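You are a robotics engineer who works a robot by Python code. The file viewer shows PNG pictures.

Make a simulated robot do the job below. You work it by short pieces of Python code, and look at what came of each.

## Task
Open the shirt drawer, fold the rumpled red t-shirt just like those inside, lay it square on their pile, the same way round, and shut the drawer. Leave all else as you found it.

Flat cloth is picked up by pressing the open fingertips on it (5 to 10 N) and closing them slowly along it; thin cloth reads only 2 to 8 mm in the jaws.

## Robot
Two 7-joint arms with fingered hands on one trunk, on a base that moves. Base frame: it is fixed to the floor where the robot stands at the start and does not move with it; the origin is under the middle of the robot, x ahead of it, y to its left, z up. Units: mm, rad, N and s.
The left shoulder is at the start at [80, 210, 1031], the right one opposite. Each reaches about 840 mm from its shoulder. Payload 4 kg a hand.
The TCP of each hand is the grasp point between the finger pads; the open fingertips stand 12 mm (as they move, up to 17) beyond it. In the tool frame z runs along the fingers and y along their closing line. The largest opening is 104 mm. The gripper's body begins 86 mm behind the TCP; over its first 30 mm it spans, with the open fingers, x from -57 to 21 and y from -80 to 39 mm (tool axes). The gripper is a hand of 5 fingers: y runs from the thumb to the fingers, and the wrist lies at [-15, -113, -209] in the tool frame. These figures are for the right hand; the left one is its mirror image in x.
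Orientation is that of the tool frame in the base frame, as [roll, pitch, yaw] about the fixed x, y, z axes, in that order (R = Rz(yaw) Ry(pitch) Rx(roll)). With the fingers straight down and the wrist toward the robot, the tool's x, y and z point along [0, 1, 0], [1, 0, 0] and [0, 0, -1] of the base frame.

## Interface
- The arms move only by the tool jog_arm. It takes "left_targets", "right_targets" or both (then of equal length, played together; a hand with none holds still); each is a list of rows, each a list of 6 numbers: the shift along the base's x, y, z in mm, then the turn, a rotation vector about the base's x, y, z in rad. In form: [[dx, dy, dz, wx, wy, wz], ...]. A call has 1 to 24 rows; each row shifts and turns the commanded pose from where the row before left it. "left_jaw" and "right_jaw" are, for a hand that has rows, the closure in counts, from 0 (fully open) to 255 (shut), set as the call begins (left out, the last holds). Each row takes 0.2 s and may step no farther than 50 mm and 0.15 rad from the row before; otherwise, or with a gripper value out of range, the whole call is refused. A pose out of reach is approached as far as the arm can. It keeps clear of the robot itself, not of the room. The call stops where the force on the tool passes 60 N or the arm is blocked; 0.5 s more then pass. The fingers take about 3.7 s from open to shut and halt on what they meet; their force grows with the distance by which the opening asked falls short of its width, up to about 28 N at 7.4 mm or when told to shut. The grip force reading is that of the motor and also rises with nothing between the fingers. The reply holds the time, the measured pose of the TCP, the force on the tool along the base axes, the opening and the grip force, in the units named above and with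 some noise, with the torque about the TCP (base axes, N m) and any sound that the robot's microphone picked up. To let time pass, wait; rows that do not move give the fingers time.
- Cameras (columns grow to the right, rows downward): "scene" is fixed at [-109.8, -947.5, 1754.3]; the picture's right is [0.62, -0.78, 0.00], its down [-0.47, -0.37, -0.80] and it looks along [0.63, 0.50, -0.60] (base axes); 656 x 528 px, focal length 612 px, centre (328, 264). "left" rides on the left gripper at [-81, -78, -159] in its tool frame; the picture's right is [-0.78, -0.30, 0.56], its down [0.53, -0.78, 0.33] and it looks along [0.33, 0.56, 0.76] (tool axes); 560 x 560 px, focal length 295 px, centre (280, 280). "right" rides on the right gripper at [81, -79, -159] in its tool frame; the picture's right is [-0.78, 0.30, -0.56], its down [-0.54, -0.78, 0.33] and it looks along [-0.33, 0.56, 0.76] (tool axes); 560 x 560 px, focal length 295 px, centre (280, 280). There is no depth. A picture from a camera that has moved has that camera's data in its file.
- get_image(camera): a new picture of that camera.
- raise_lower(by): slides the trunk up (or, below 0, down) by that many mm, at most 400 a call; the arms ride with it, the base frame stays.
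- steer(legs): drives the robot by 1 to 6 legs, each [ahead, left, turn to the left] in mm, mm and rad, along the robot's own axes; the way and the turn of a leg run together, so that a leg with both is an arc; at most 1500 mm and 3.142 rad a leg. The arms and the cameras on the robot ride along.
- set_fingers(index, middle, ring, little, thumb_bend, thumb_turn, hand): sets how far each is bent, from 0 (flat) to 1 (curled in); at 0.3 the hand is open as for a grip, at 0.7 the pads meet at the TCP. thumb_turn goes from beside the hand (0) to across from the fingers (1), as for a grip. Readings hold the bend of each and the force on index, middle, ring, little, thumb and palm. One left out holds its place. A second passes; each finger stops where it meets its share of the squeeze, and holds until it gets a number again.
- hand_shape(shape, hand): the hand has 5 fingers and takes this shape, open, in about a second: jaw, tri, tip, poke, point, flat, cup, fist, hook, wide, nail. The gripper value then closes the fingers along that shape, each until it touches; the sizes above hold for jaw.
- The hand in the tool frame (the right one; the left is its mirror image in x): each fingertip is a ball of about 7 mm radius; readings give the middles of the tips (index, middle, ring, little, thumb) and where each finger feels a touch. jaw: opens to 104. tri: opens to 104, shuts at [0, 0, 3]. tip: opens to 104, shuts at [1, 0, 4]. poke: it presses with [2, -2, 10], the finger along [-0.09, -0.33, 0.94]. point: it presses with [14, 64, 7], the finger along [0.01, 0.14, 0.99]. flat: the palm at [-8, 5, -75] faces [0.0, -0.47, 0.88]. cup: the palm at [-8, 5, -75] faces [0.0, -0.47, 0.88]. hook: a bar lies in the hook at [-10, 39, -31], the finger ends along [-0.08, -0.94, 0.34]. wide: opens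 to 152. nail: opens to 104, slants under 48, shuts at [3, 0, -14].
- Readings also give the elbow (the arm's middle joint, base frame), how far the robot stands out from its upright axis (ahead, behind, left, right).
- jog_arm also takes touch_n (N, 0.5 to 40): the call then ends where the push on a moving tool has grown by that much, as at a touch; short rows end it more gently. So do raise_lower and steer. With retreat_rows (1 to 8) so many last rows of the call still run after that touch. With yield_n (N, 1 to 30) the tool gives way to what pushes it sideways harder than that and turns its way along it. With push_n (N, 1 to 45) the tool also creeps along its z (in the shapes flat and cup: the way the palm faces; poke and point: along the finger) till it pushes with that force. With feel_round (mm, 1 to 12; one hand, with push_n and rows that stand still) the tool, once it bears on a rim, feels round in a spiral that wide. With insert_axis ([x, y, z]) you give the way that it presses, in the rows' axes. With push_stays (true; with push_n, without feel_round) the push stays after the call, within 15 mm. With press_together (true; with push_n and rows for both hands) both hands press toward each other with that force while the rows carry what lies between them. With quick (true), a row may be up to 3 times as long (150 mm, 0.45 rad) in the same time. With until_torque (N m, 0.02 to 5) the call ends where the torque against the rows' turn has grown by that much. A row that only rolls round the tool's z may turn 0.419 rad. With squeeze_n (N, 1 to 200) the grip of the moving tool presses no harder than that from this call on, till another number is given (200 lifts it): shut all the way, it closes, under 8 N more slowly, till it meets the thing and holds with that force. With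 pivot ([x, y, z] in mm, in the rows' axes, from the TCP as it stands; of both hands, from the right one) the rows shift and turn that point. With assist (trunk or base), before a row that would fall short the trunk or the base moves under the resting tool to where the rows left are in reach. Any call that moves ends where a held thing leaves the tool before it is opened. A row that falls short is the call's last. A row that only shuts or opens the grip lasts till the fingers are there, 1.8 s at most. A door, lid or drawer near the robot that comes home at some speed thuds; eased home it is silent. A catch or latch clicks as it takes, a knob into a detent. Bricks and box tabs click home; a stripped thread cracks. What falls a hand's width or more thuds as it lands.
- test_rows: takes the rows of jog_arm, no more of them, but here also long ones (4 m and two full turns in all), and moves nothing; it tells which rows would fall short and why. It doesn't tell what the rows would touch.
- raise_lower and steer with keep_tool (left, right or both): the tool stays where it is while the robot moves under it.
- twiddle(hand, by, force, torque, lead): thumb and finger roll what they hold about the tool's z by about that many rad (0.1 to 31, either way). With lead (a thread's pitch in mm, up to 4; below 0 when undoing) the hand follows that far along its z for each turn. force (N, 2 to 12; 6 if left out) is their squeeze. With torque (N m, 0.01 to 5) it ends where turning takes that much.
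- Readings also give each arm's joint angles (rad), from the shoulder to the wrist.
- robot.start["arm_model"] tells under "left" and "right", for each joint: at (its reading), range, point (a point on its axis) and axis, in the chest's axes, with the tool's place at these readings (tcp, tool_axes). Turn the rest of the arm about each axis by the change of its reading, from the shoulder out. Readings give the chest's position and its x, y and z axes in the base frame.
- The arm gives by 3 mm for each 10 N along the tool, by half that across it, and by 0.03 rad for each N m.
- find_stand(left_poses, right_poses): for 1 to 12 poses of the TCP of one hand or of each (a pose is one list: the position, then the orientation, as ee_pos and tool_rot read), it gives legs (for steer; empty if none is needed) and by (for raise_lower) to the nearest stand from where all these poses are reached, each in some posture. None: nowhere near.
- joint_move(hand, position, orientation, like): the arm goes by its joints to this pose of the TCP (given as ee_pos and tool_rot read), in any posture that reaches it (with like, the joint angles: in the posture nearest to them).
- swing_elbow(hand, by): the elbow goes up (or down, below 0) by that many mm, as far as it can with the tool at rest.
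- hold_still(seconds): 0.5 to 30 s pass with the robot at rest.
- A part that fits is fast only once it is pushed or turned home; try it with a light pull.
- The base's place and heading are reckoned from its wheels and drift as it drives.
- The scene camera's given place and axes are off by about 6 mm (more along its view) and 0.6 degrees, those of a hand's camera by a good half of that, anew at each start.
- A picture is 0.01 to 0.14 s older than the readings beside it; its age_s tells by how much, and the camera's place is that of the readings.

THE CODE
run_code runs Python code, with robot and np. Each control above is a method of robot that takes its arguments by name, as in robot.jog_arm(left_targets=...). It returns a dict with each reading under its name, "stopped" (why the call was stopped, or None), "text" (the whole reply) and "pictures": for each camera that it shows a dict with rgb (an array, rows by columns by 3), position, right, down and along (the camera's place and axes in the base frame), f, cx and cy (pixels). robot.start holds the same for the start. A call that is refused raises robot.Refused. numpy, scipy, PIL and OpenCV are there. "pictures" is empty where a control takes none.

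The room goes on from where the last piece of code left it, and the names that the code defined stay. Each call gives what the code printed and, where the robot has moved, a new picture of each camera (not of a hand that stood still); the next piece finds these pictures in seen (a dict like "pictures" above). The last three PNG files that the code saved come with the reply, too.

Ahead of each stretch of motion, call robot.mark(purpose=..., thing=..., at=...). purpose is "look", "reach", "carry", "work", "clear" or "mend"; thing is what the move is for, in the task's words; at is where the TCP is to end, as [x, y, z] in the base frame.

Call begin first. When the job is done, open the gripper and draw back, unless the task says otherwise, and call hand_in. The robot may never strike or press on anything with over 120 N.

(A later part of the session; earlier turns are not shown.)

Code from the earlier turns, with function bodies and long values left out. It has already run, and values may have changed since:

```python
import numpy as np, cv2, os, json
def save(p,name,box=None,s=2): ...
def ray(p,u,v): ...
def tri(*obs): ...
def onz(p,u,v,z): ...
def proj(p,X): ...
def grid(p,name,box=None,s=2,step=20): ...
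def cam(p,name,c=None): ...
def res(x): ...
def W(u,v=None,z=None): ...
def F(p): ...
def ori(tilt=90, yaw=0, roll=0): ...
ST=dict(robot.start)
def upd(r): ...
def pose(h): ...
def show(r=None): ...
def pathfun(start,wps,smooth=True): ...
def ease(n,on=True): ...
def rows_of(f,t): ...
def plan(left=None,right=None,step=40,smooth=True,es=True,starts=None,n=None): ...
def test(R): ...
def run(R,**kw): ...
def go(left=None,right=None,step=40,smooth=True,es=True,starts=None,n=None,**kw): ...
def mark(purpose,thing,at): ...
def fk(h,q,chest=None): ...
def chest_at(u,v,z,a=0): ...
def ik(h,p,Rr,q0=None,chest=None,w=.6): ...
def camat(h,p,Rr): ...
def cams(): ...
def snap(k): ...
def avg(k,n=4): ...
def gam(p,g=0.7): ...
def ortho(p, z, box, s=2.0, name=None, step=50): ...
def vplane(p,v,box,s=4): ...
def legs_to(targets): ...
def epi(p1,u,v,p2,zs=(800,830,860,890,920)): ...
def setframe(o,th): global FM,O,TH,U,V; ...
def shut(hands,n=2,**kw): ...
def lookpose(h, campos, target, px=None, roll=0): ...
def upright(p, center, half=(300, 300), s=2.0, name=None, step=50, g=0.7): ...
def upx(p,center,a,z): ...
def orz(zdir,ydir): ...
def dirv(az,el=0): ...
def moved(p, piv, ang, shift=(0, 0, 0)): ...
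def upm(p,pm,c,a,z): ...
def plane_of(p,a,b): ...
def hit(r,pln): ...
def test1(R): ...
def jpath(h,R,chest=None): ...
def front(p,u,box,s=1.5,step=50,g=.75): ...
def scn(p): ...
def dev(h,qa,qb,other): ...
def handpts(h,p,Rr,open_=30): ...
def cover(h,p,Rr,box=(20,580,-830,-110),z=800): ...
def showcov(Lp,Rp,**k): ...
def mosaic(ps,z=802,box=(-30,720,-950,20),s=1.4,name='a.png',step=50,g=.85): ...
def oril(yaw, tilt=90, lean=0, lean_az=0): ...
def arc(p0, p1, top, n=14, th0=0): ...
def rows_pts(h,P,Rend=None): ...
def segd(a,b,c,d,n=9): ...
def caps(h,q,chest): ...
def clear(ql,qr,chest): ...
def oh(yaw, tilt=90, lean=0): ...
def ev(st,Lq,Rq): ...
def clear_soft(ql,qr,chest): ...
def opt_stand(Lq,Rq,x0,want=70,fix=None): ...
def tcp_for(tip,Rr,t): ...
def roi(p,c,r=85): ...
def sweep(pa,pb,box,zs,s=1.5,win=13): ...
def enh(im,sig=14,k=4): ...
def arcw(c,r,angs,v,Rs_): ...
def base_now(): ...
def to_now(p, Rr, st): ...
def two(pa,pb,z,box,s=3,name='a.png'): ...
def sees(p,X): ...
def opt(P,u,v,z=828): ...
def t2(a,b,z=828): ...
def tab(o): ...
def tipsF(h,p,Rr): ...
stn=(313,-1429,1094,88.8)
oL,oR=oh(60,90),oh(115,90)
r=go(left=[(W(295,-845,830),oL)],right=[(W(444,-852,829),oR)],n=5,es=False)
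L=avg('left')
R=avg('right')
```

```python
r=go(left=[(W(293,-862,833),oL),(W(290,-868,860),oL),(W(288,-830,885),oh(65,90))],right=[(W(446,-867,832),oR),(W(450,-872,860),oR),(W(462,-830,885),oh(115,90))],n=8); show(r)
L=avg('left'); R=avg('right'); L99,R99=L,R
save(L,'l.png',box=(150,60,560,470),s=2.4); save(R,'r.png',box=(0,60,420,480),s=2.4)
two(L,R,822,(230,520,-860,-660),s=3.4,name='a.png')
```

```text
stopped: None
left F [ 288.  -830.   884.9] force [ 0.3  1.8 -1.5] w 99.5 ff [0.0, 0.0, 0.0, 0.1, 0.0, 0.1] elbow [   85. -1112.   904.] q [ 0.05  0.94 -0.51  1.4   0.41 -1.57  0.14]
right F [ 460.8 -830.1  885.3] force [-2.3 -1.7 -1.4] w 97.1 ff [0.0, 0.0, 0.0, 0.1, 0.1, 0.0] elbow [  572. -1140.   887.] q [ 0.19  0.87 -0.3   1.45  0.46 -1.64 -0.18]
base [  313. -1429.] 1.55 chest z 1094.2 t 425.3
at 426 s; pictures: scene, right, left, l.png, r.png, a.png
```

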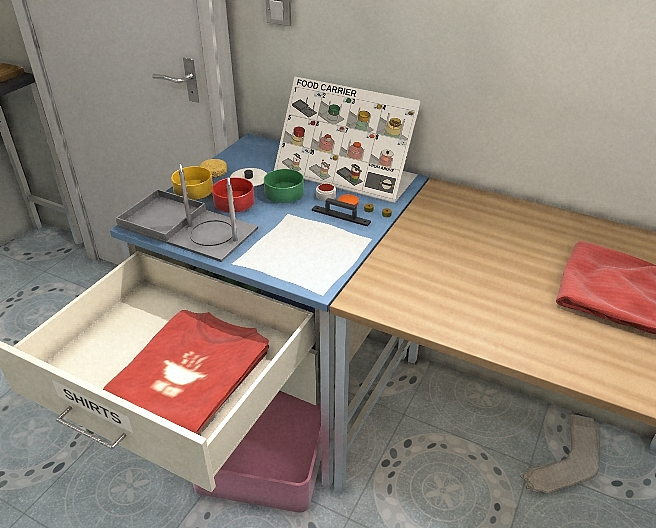

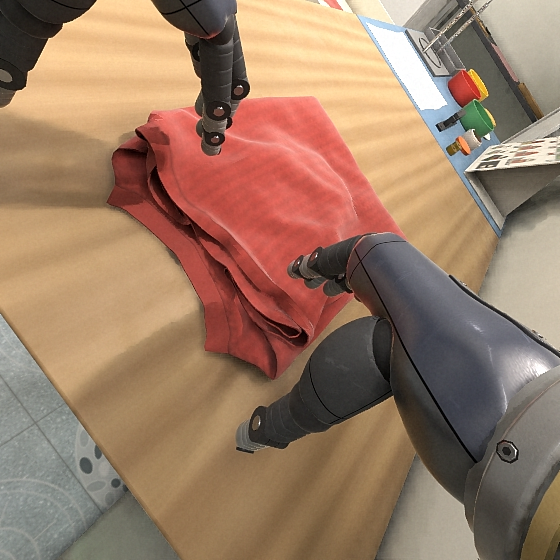

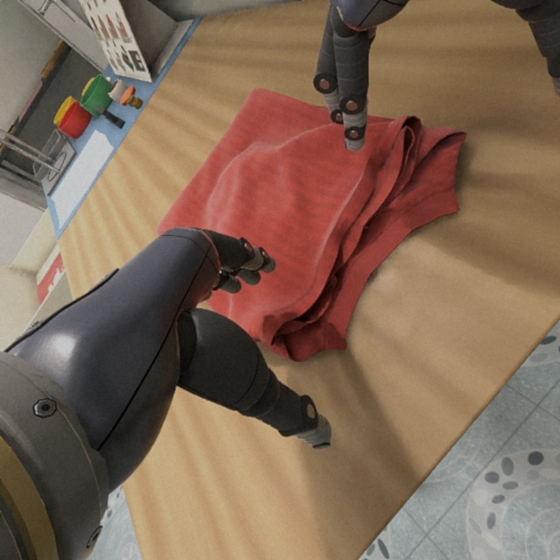

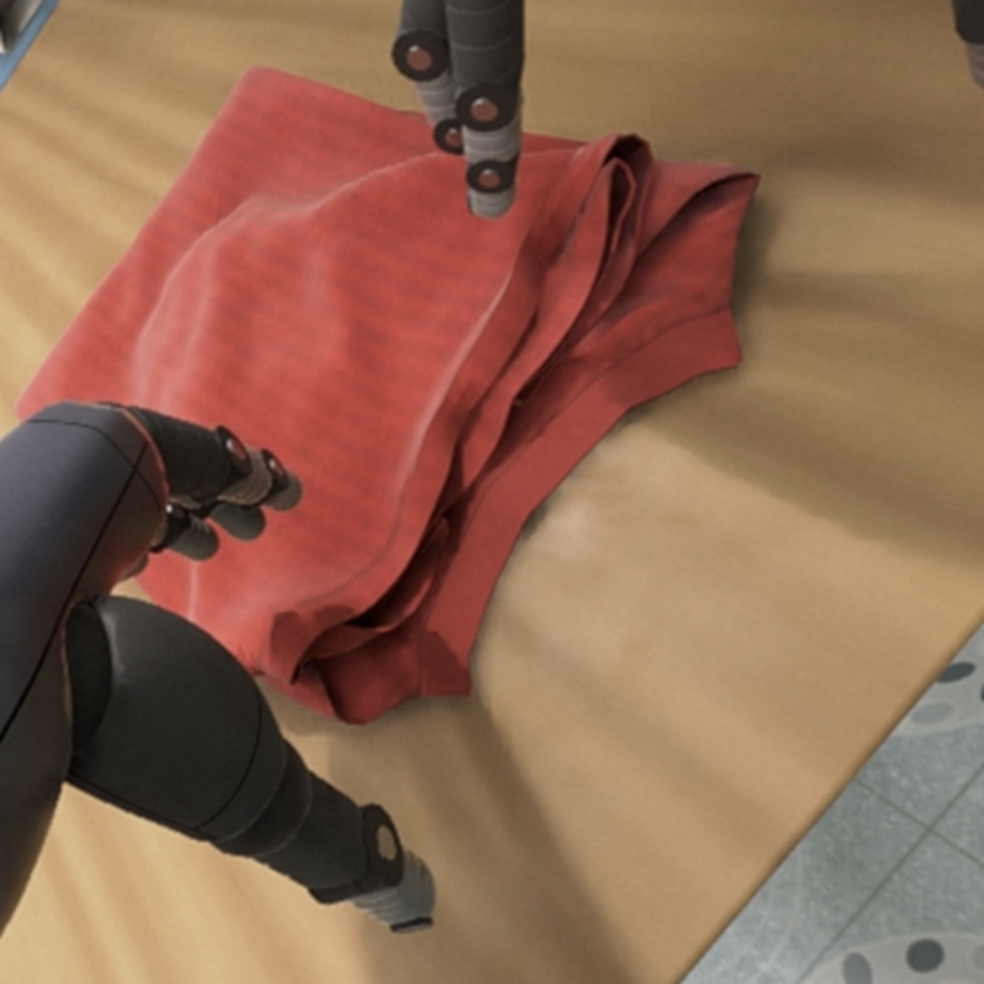

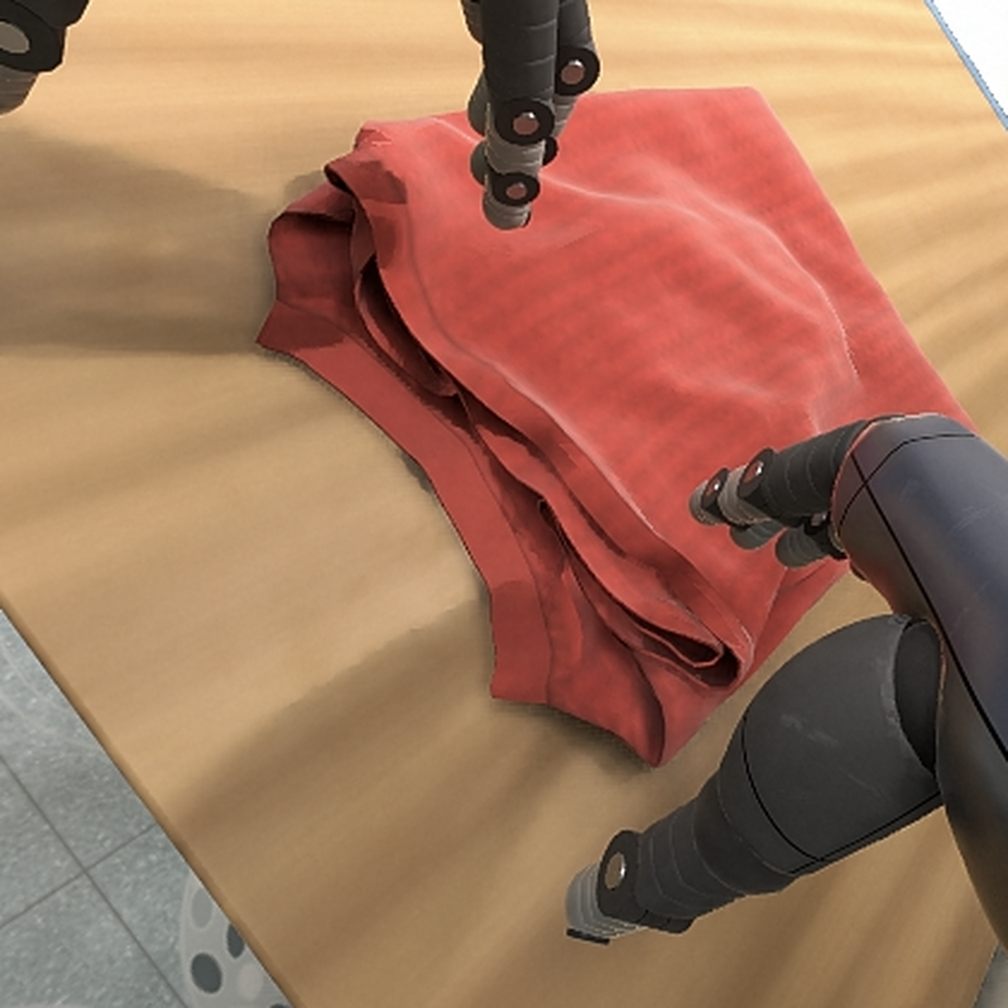

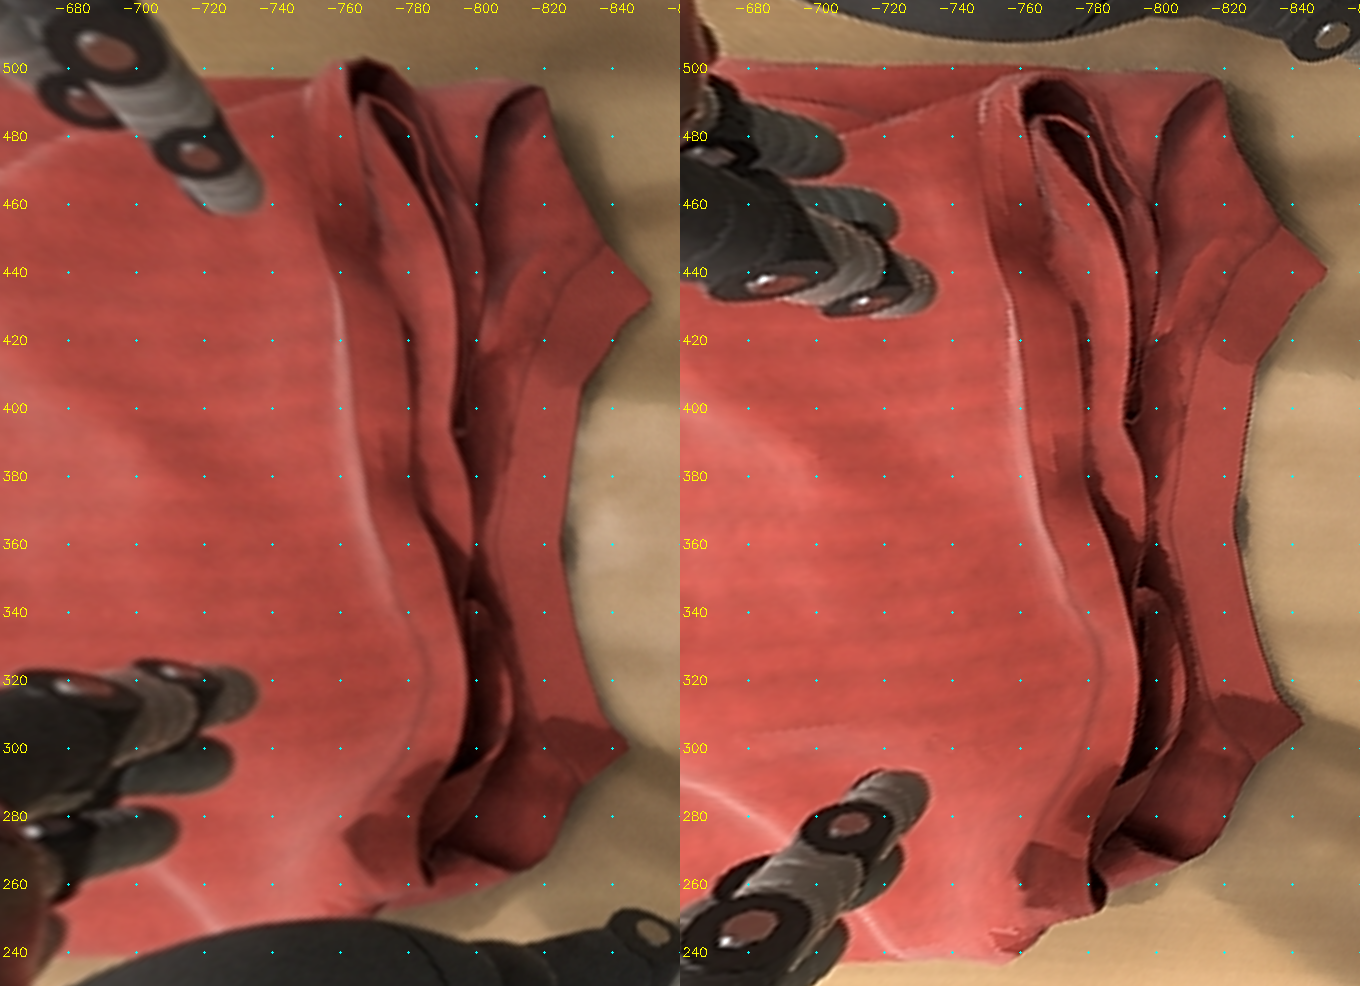

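```python
mark('work','red t-shirt: ease the hem up to the shoulders',W(277,-793,828))
oL,oR=oh(75,90),oh(105,90)
ev(stn,((277,-778,830),oL),((470,-770,830),oR))
r=go(left=[(W(278,-782,858),oL),(W(277,-778,830),oL)],right=[(W(469,-776,858),oR),(W(470,-770,830),oR)],n=7); show(r)
print(tipsF('left',*pose('left'))); print(tipsF('right',*pose('right')))
L=avg('left'); R=avg('right'); L100,R100=L,R
save(L,'l.png',box=(150,60,560,470),s=2.4); save(R,'r.png',box=(0,60,420,480),s=2.4)
```

```text
(313, -1429, 1094, 88.8) L [ 0.02  0.94 -0.52  1.14  0.3  -1.35  0.23] 0.0 R [ 0.13  0.91 -0.32  1.14  0.33 -1.37 -0.08] 0.0 clr (28, 'cam', 'cam') elb [   95. -1114.   904.] [  565. -1134.   894.]
stopped: None
left F [ 276.6 -778.2  829.5] force [ 0.1  1.6 -0.9] w 99.5 ff [0.2, 0.0, 0.0, 0.0, 0.1, 0.0] elbow [   94. -1114.   901.] q [ 0.01  0.93 -0.51  1.17  0.28 -1.36  0.24]
right F [ 470.1 -770.2  829.8] force [-1.8  0.5 -0.5] w 97.1 ff [0.0, 0.0, 0.1, 0.1, 0.1, 0.0] elbow [  562. -1135.   890.] q [ 0.14  0.89 -0.31  1.18  0.33 -1.39 -0.09]
base [  313. -1429.] 1.55 chest z 1094.2 t 428.0
[[ 298.4 -723.2  826.5]
 [ 281.3 -718.7  826.1]
 [ 265.1 -712.2  830.9]
 [ 250.  -713.7  848.3]
 [ 261.6 -835.2  826.9]]
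[[ 449.2 -716.6  827.5]
 [ 465.6 -710.4  824.8]
 [ 480.3 -705.   829.5]
 [ 497.1 -703.6  848.9]
 [ 486.  -827.2  829.4]]
at 429 s; pictures: scene, right, left, l.png, r.png
```

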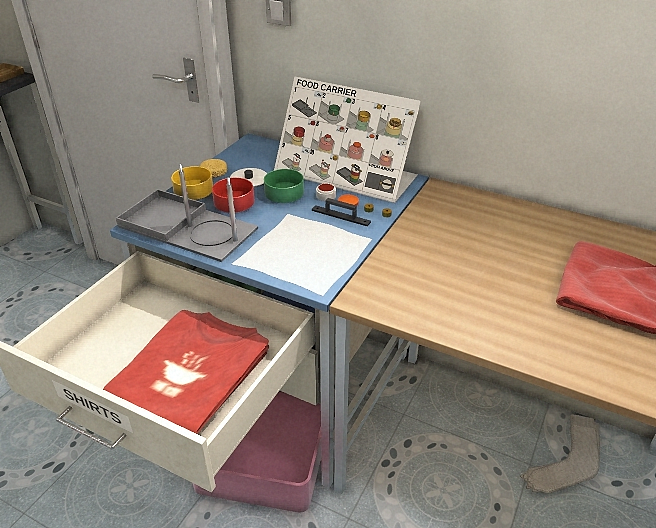

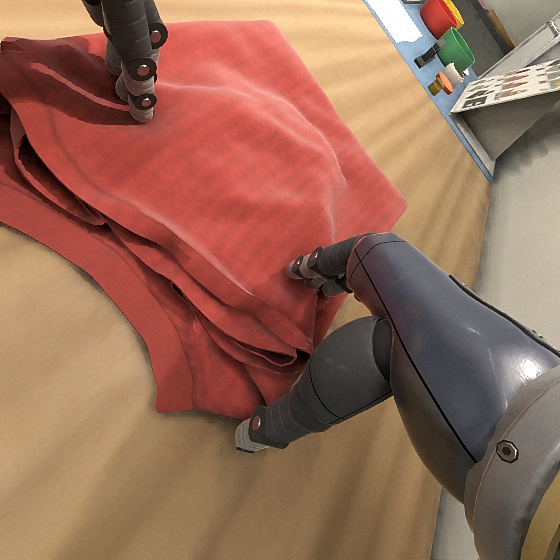

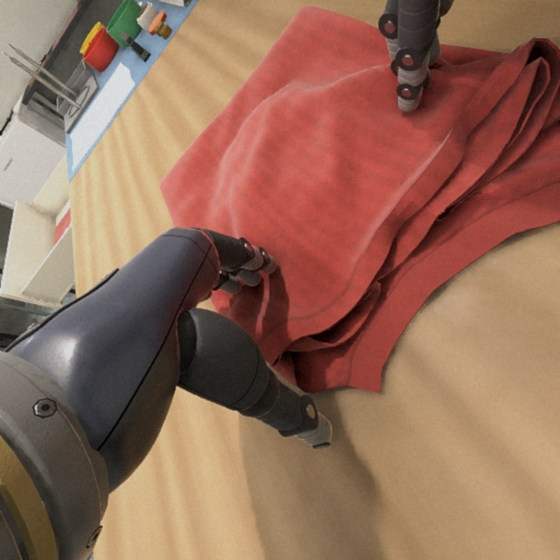

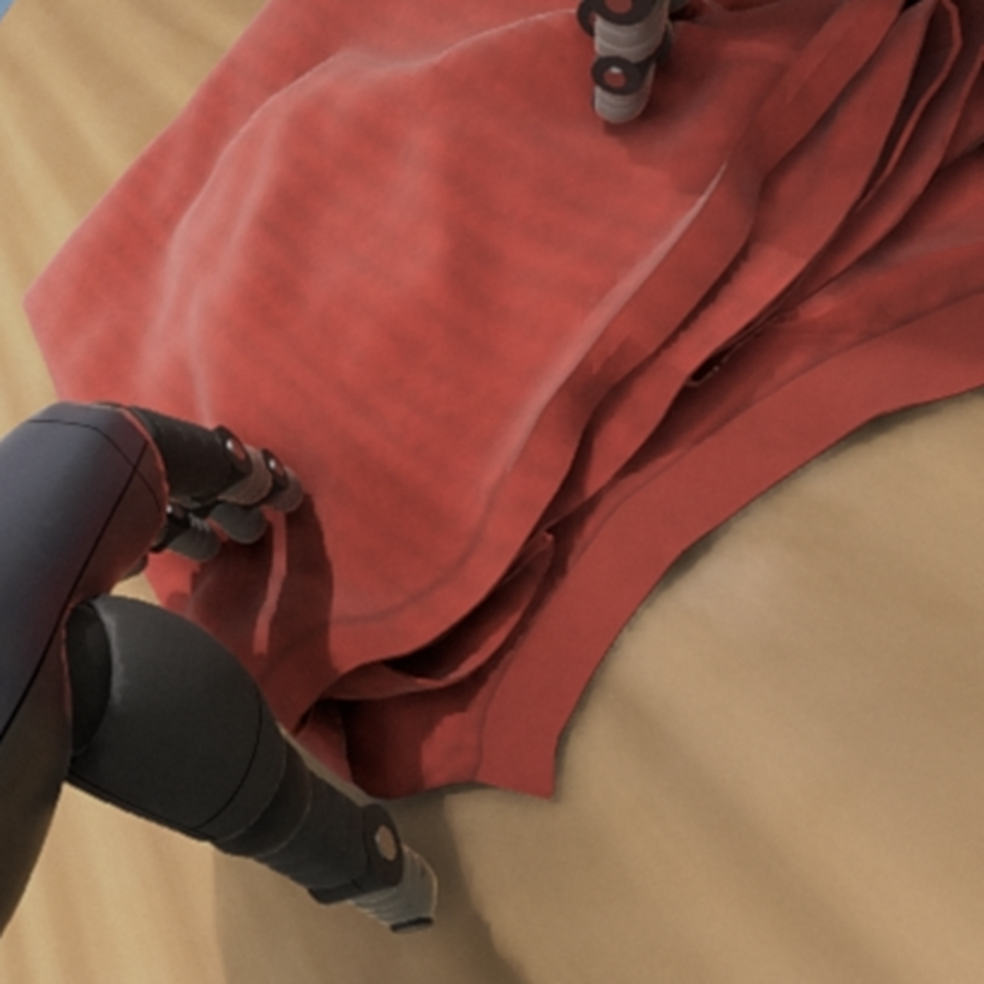

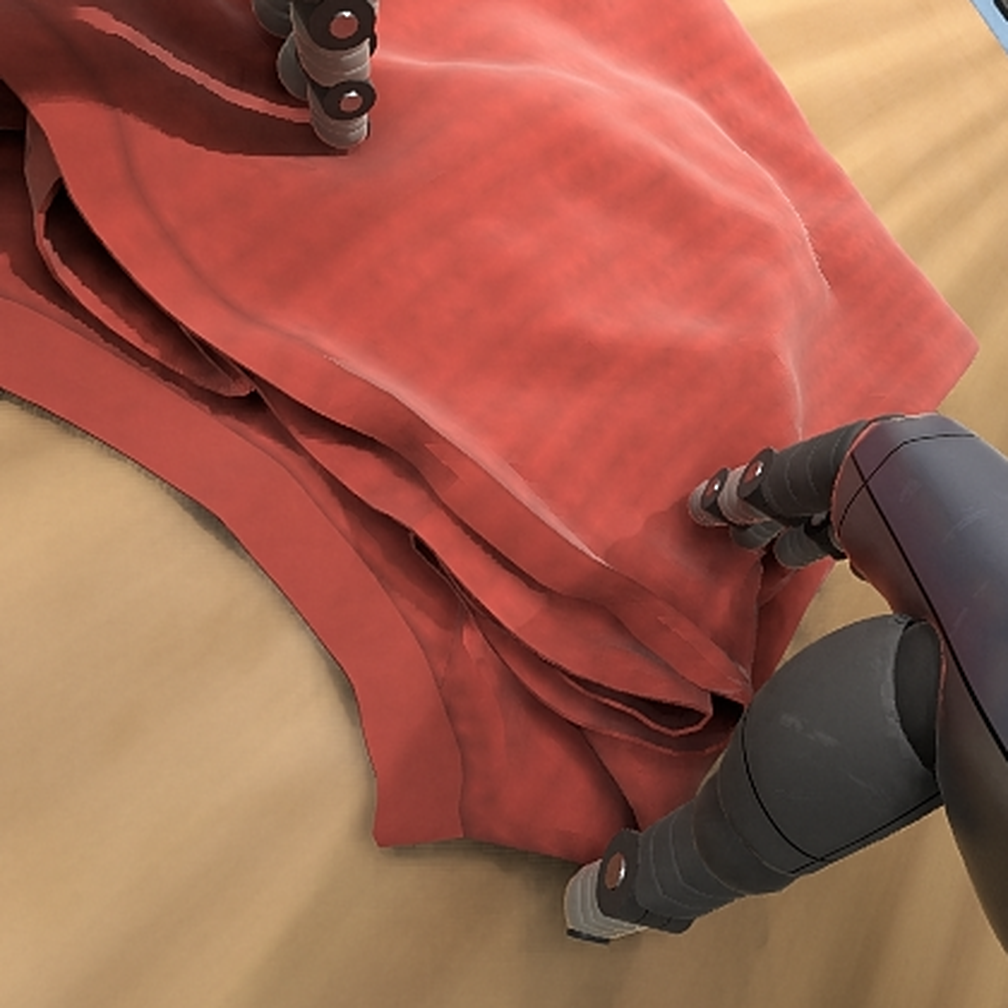

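```python
r=go(left=[(W(277,-780,828.5),oL),(W(277,-794,828.5),oL)],right=[(W(470,-772,828),oR),(W(470,-795,828),oR)],n=6,es=False); show(r)
L=avg('left'); R=avg('right'); L101,R101=L,R
two(L100,L101,822,(230,520,-860,-660),s=3.2,name='a.png')
two(R100,R101,822,(230,520,-860,-660),s=3.2,name='b.png')
```

```text
stopped: None
left F [ 277.2 -793.2  828.9] force [-0.6  2.  -1.5] w 99.5 ff [0.0, 0.1, 0.0, 0.1, 0.0, 0.1] elbow [   90. -1122.   892.] q [ 0.02  0.89 -0.52  1.24  0.27 -1.4   0.25]
right F [ 470.7 -794.3  828.2] force [-2.2  1.7 -0.3] w 97.1 ff [0.0, 0.0, 0.0, 0.0, 0.0, 0.1] elbow [  564. -1150.   875.] q [ 0.16  0.82 -0.32  1.31  0.31 -1.44 -0.07]
base [  313. -1429.] 1.55 chest z 1094.1 t 432.4
at 433 s; pictures: scene, right, left, a.png, b.png
```

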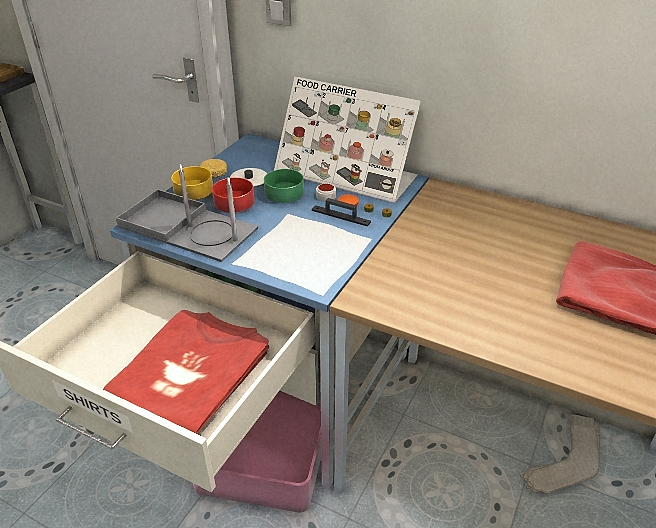

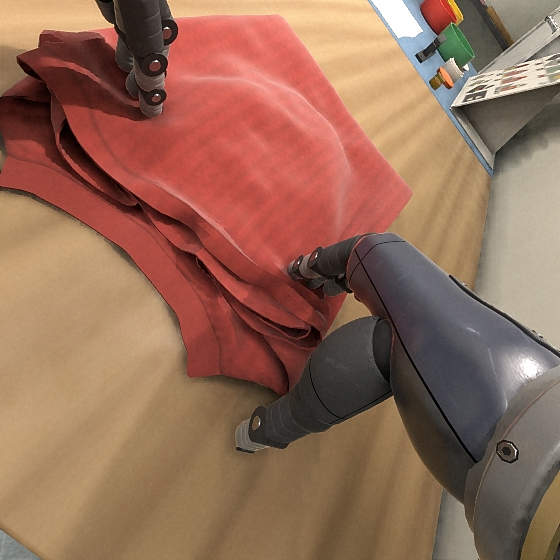

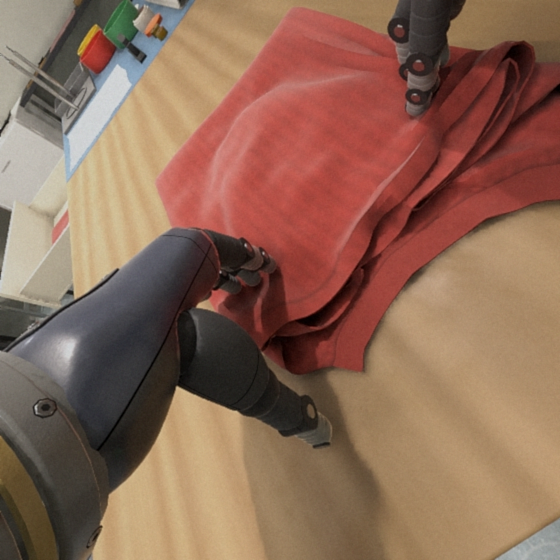

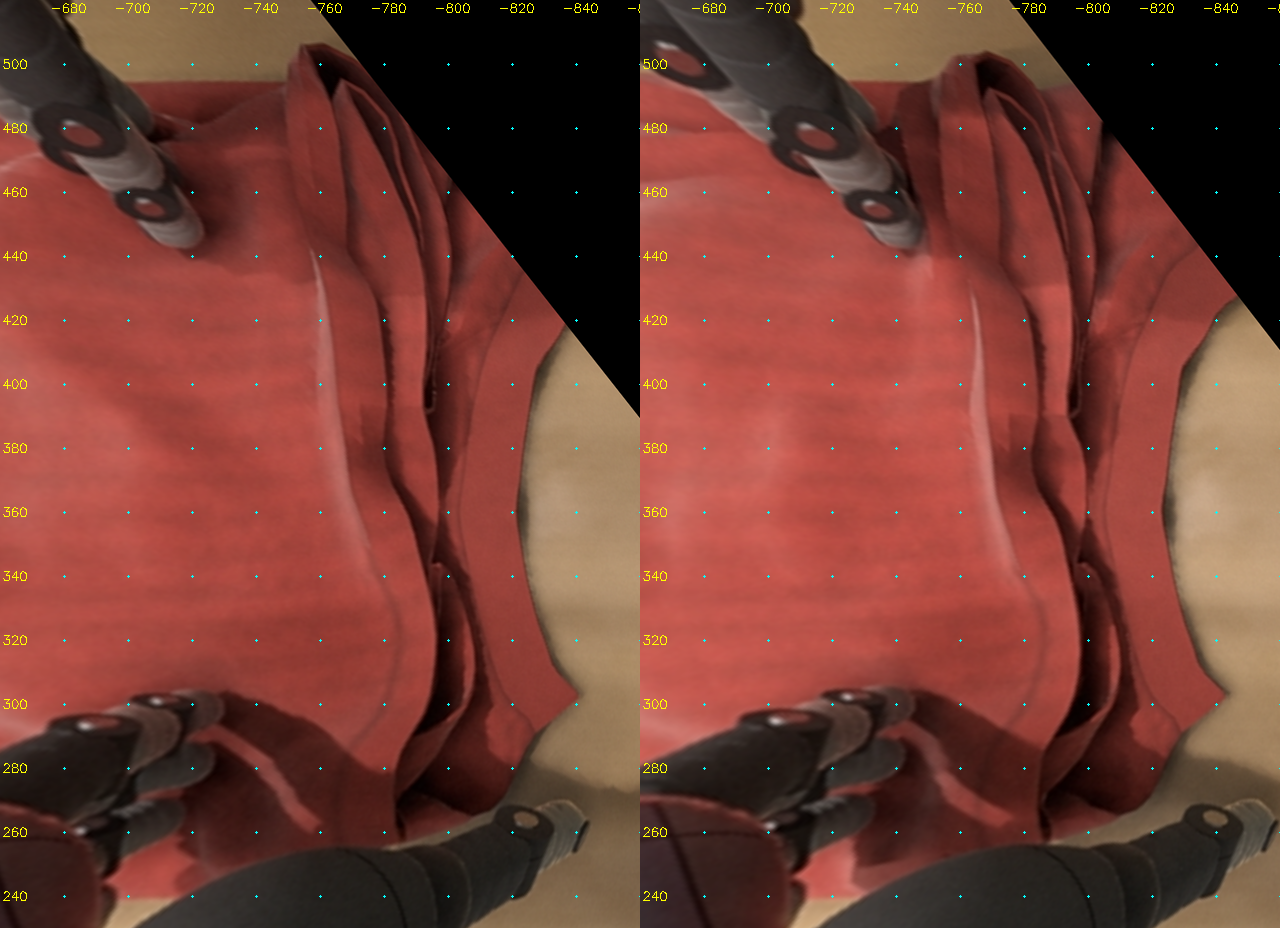

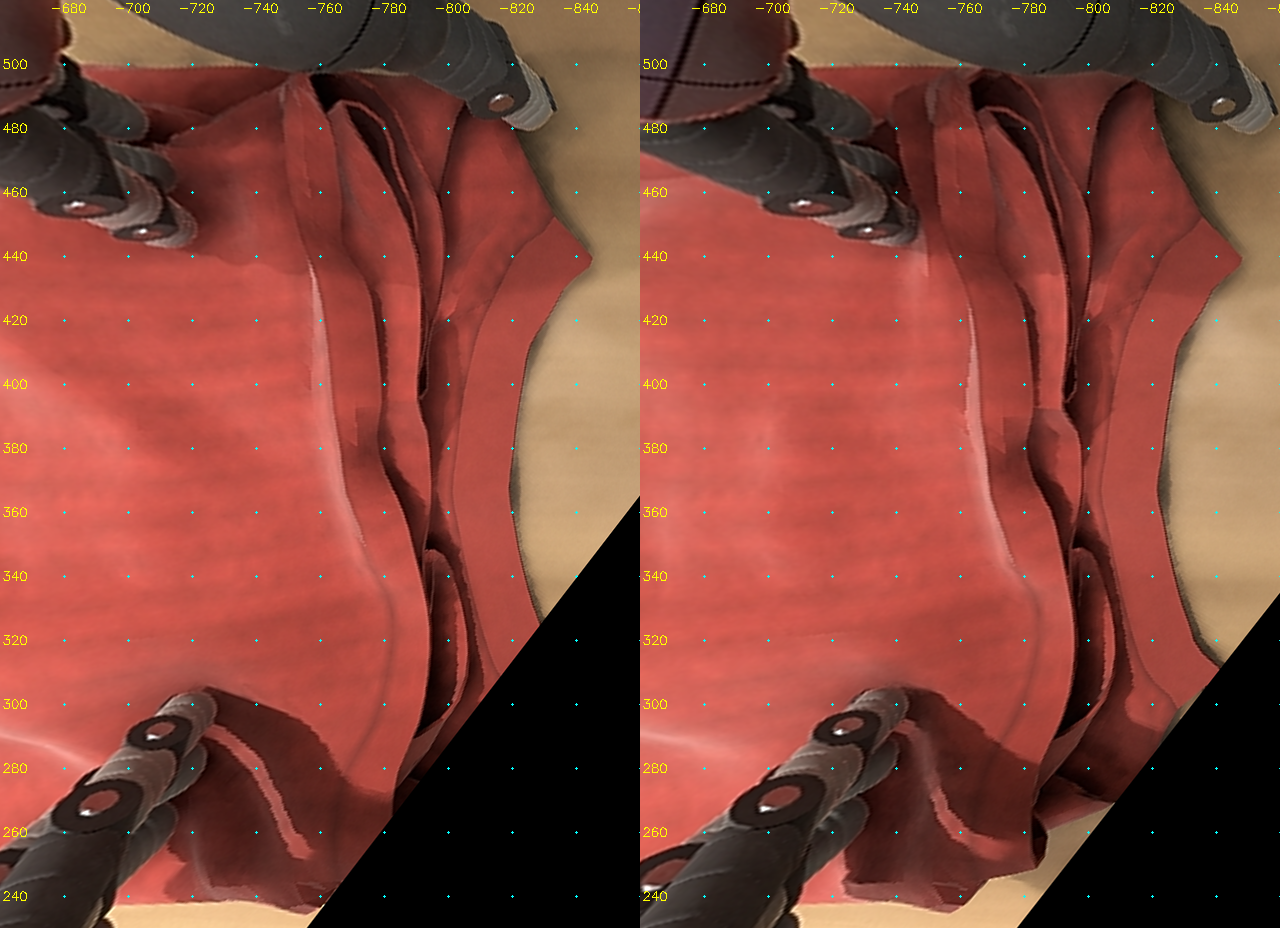

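```python
r=go(left=[(W(277,-795,850),oL),(W(279,-822,852),oL),(W(281,-830,829),oL)],right=[(W(470,-796,856),oR),(W(468,-822,858),oR),(W(467,-828,828),oR)],n=7)
r=go(left=[(W(281,-843,828),oL)],right=[(W(467,-850,827),oR)],n=5,es=False); show(r)
L=avg('left'); R=avg('right'); L102,R102=L,R
save(L,'l.png',box=(150,40,560,450),s=2.4); save(R,'r.png',box=(0,20,420,440),s=2.4)
two(L,R,822,(230,520,-860,-660),s=3.2,name='a.png')
```

```text
stopped: None
left F [ 282.  -842.5  827.5] force [ 1.3  1.  -2.1] w 99.5 ff [0.0, 0.0, 0.1, 0.0, 0.1, 0.0] elbow [   84. -1146.   868.] q [ 0.05  0.78 -0.56  1.47  0.22 -1.5   0.32]
right F [ 466.2 -849.8  826.7] force [-2.1  0.9 -0.9] w 97.1 ff [0.0, 0.0, 0.2, 0.1, 0.0, 0.1] elbow [  567. -1185.   848.] q [ 0.21  0.67 -0.36  1.57  0.3  -1.54 -0.04]
base [  313. -1429.] 1.55 chest z 1093.9 t 438.5
at 439 s; pictures: scene, right, left, l.png, r.png, a.png
```

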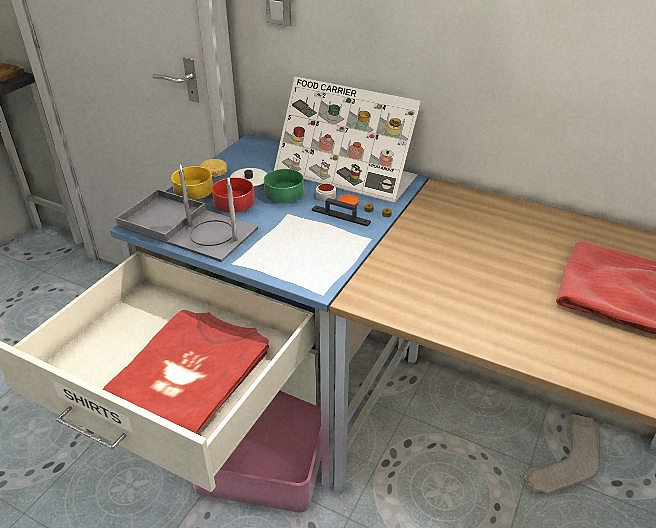

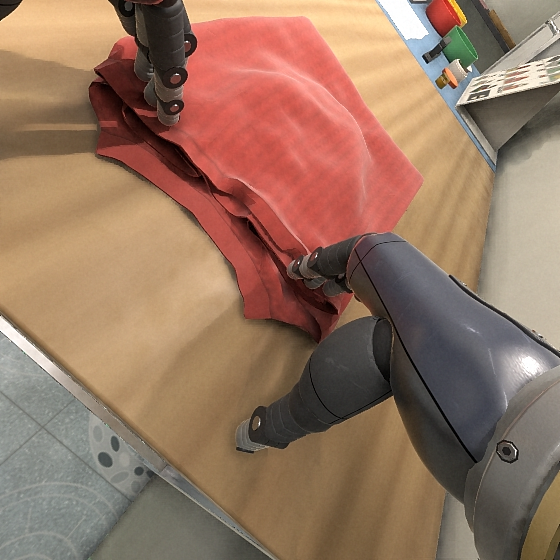

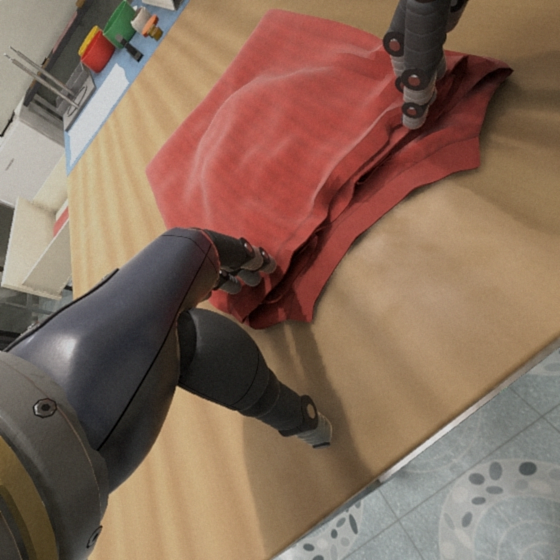

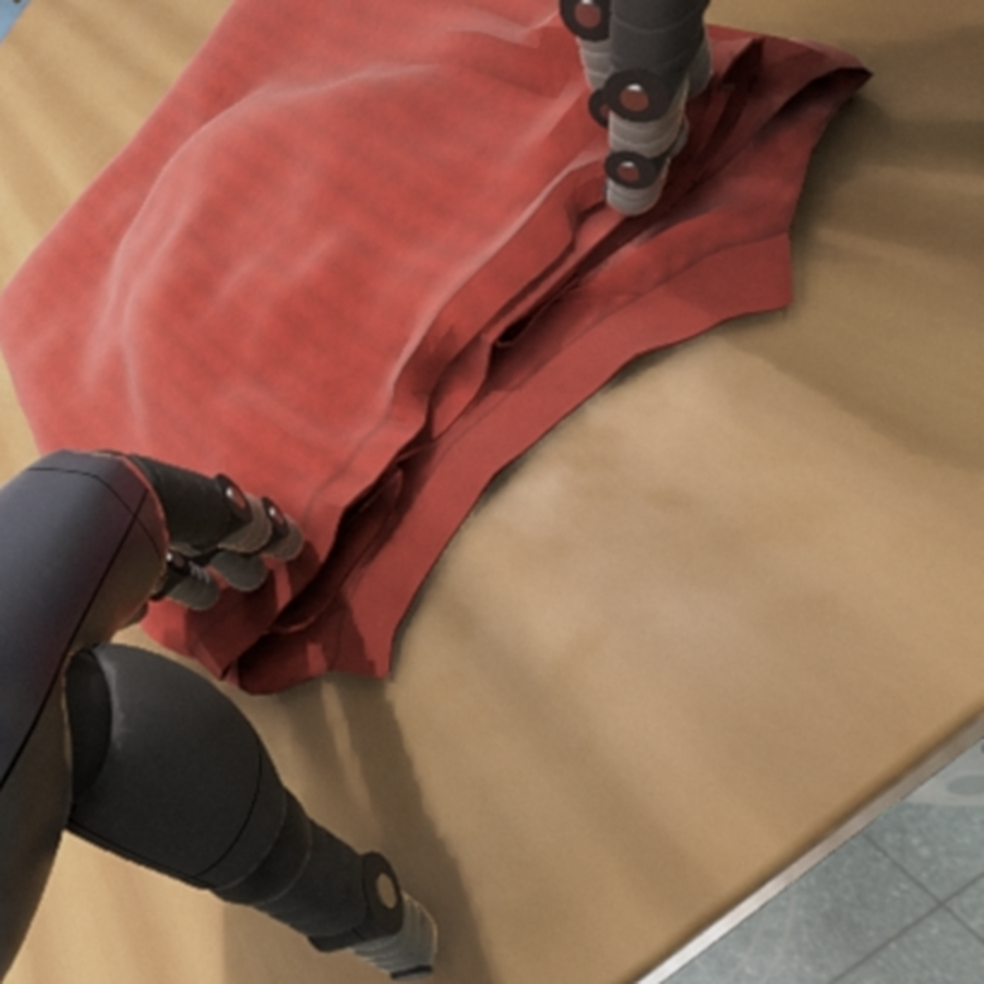

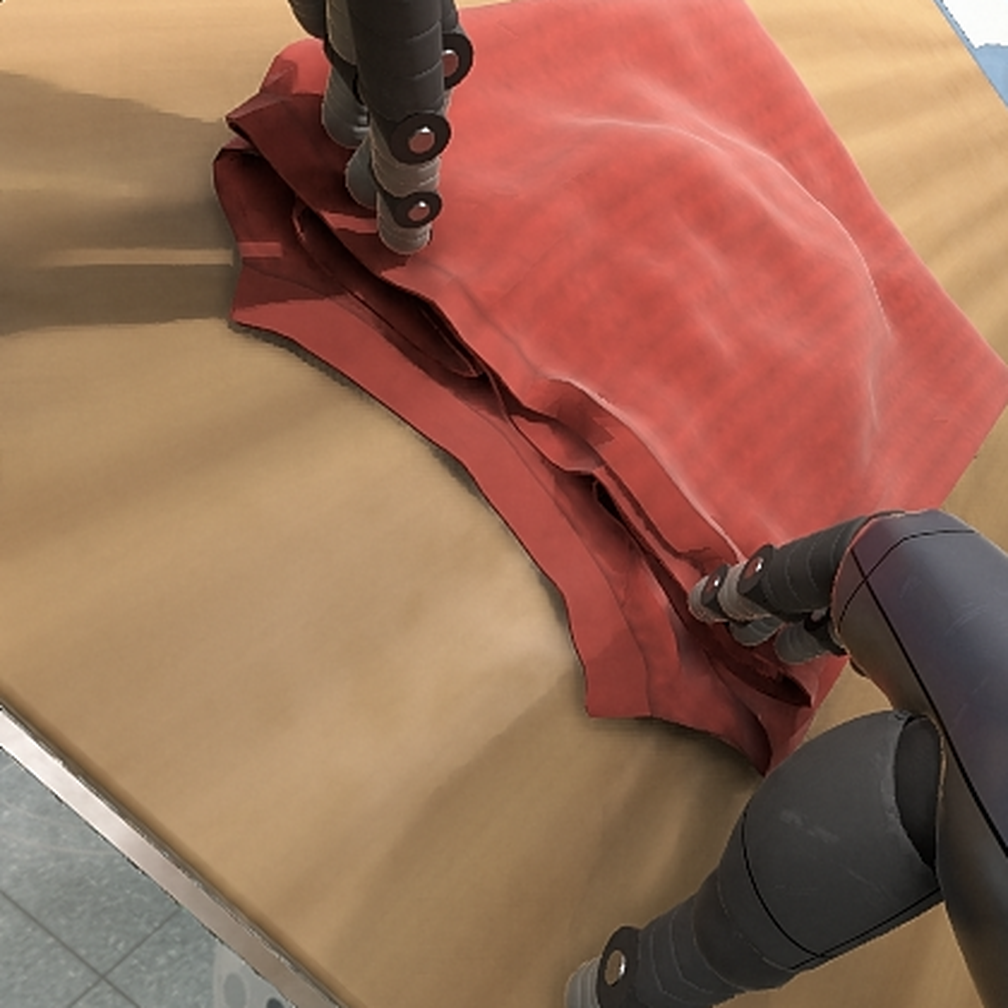

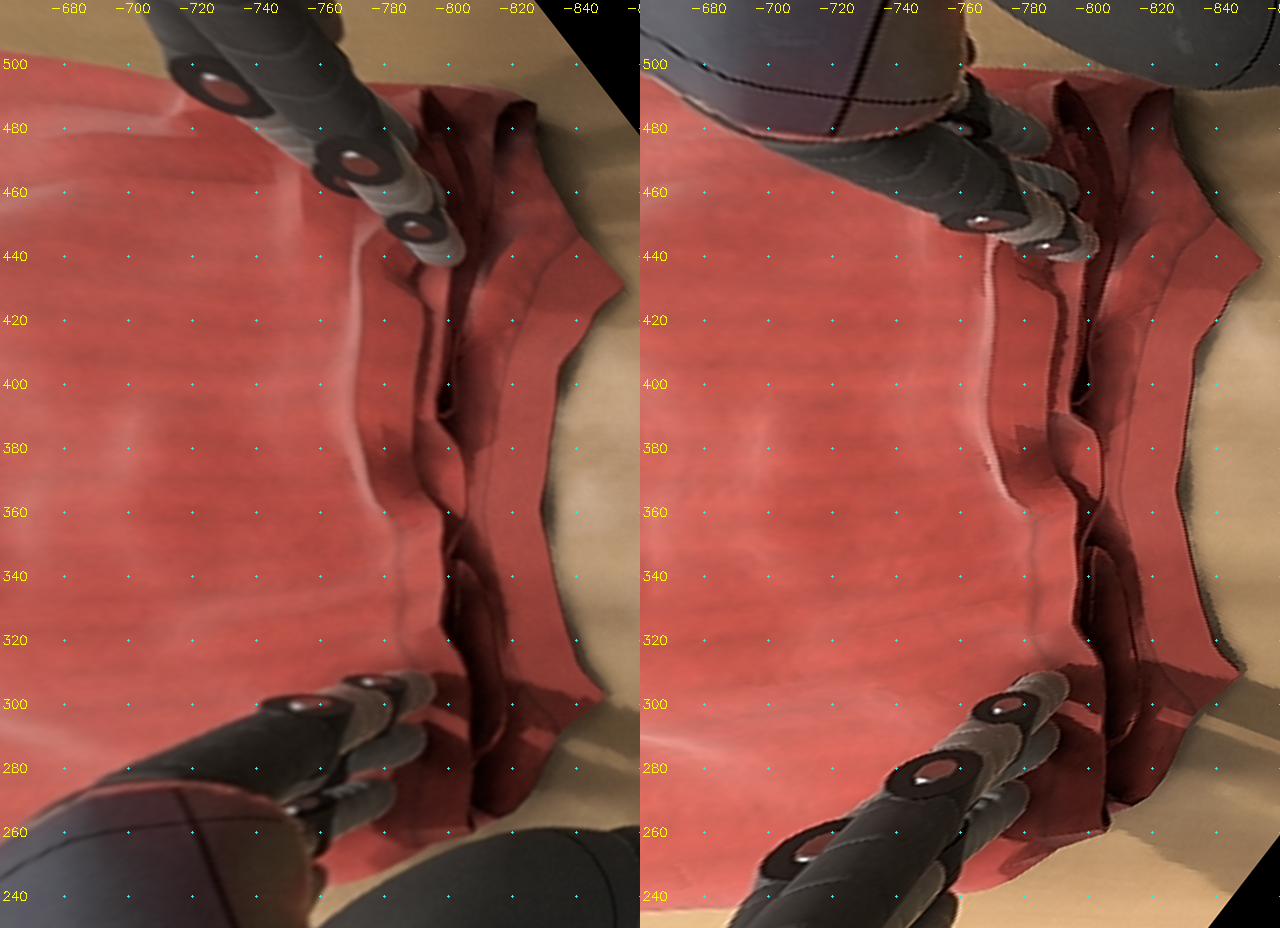

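```python
mosaic([L102,R102],798,box=(150,620,-1000,-800),s=2.4,name='a.png',step=20)
mosaic([L102,R102],818,box=(180,580,-860,-440),s=2.4,name='b.png')
for P,pts in [(L102,[(275,558),(420,452),(558,348)]),(R102,[(2,314),(140,440),(272,557)])]:
    print([F(onz(P,a,b,798)).round().tolist() for a,b in pts])
for P,pts in [(L102,[(147,170),(268,11)]),(R102,[(304,16),(422,179)])]:
    print([F(onz(P,a,b,815)).round().tolist() for a,b in pts])
print(F(tri((L102,147,170),(R102,304,16))[0]) if isinstance(tri((L102,147,170),(R102,304,16)),tuple) else F(tri((L102,147,170),(R102,304,16))))
print(F(tri((L102,268,11),(R102,422,179))[0]) if isinstance(tri((L102,147,170),(R102,304,16)),tuple) else F(tri((L102,268,11),(R102,422,179))))
```

```text
[[189.0, -931.0, 798.0], [299.0, -935.0, 798.0], [382.0, -938.0, 798.0]]
[[350.0, -933.0, 798.0], [442.0, -936.0, 798.0], [547.0, -939.0, 798.0]]
[[248.0, -466.0, 815.0], [518.0, -471.0, 815.0]]
[[235.0, -456.0, 815.0], [515.0, -469.0, 815.0]]
[ 261.81538398 -535.43038805  841.3       ]
[ 508.83179791 -496.28512973  824.4       ]
at 439 s; pictures: a.png, b.png
```

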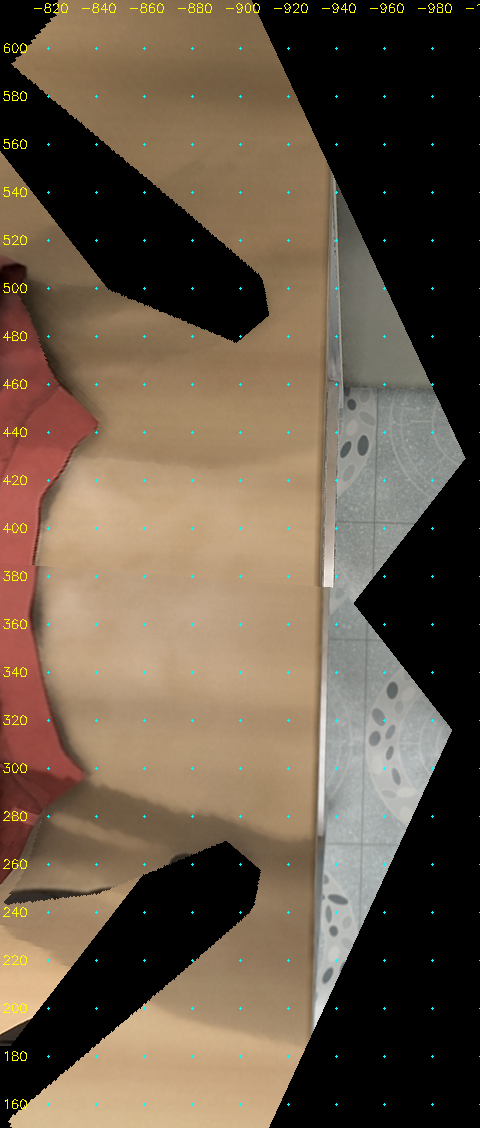

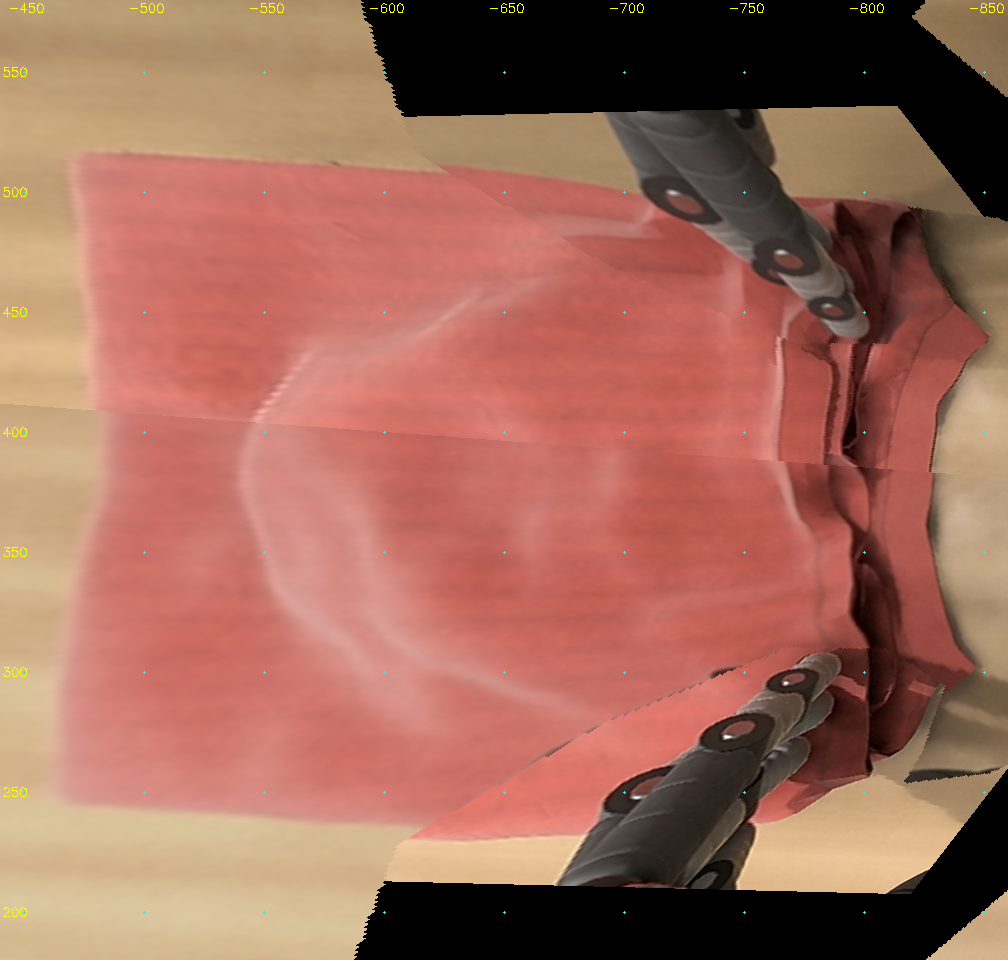

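```python
mark('work','red t-shirt: slide its collar end over the table edge',W(279,-971,822))
r=go(left=[(W(281,-842,850),oL),(W(279,-802,853),oL),(W(279,-793,829),oL)],right=[(W(467,-849,850),oR),(W(467,-802,853),oR),(W(467,-792,829),oR)],n=7)
Zr=[[0]*6]
r=upd(robot.jog_arm(left_targets=[[0,0,-3,0,0,0]]+Zr*3,right_targets=[[0,0,-3,0,0,0]]+Zr*3,push_n=4)); show(r)
print(r.get('left_mean force'),r.get('right_mean force'))
L=avg('left'); R=avg('right'); L103,R103=L,R
two(L,R,815,(230,520,-860,-660),s=3.2,name='a.png')
```

```text
stopped: None
left F [ 278.4 -793.2  819. ] force [ 0.6 -0.9  2. ] w 95.9 ff [0.0, 0.0, 0.1, 0.0, 0.0, 0.0] elbow [   91. -1125.   888.] q [ 0.02  0.87 -0.52  1.24  0.26 -1.37  0.26]
right F [ 467.1 -792.4  821.8] force [-1.2  1.   1.7] w 97.1 ff [0.1, 0.0, 0.1, 0.0, 0.0, 0.0] elbow [  565. -1151.   874.] q [ 0.16  0.81 -0.33  1.3   0.32 -1.41 -0.07]
base [  313. -1429.] 1.55 chest z 1093.9 t 442.5
[-0.19, 0.8, 0.45] [-1.62, 0.72, 1.26]
at 443 s; pictures: scene, right, left, a.png
```

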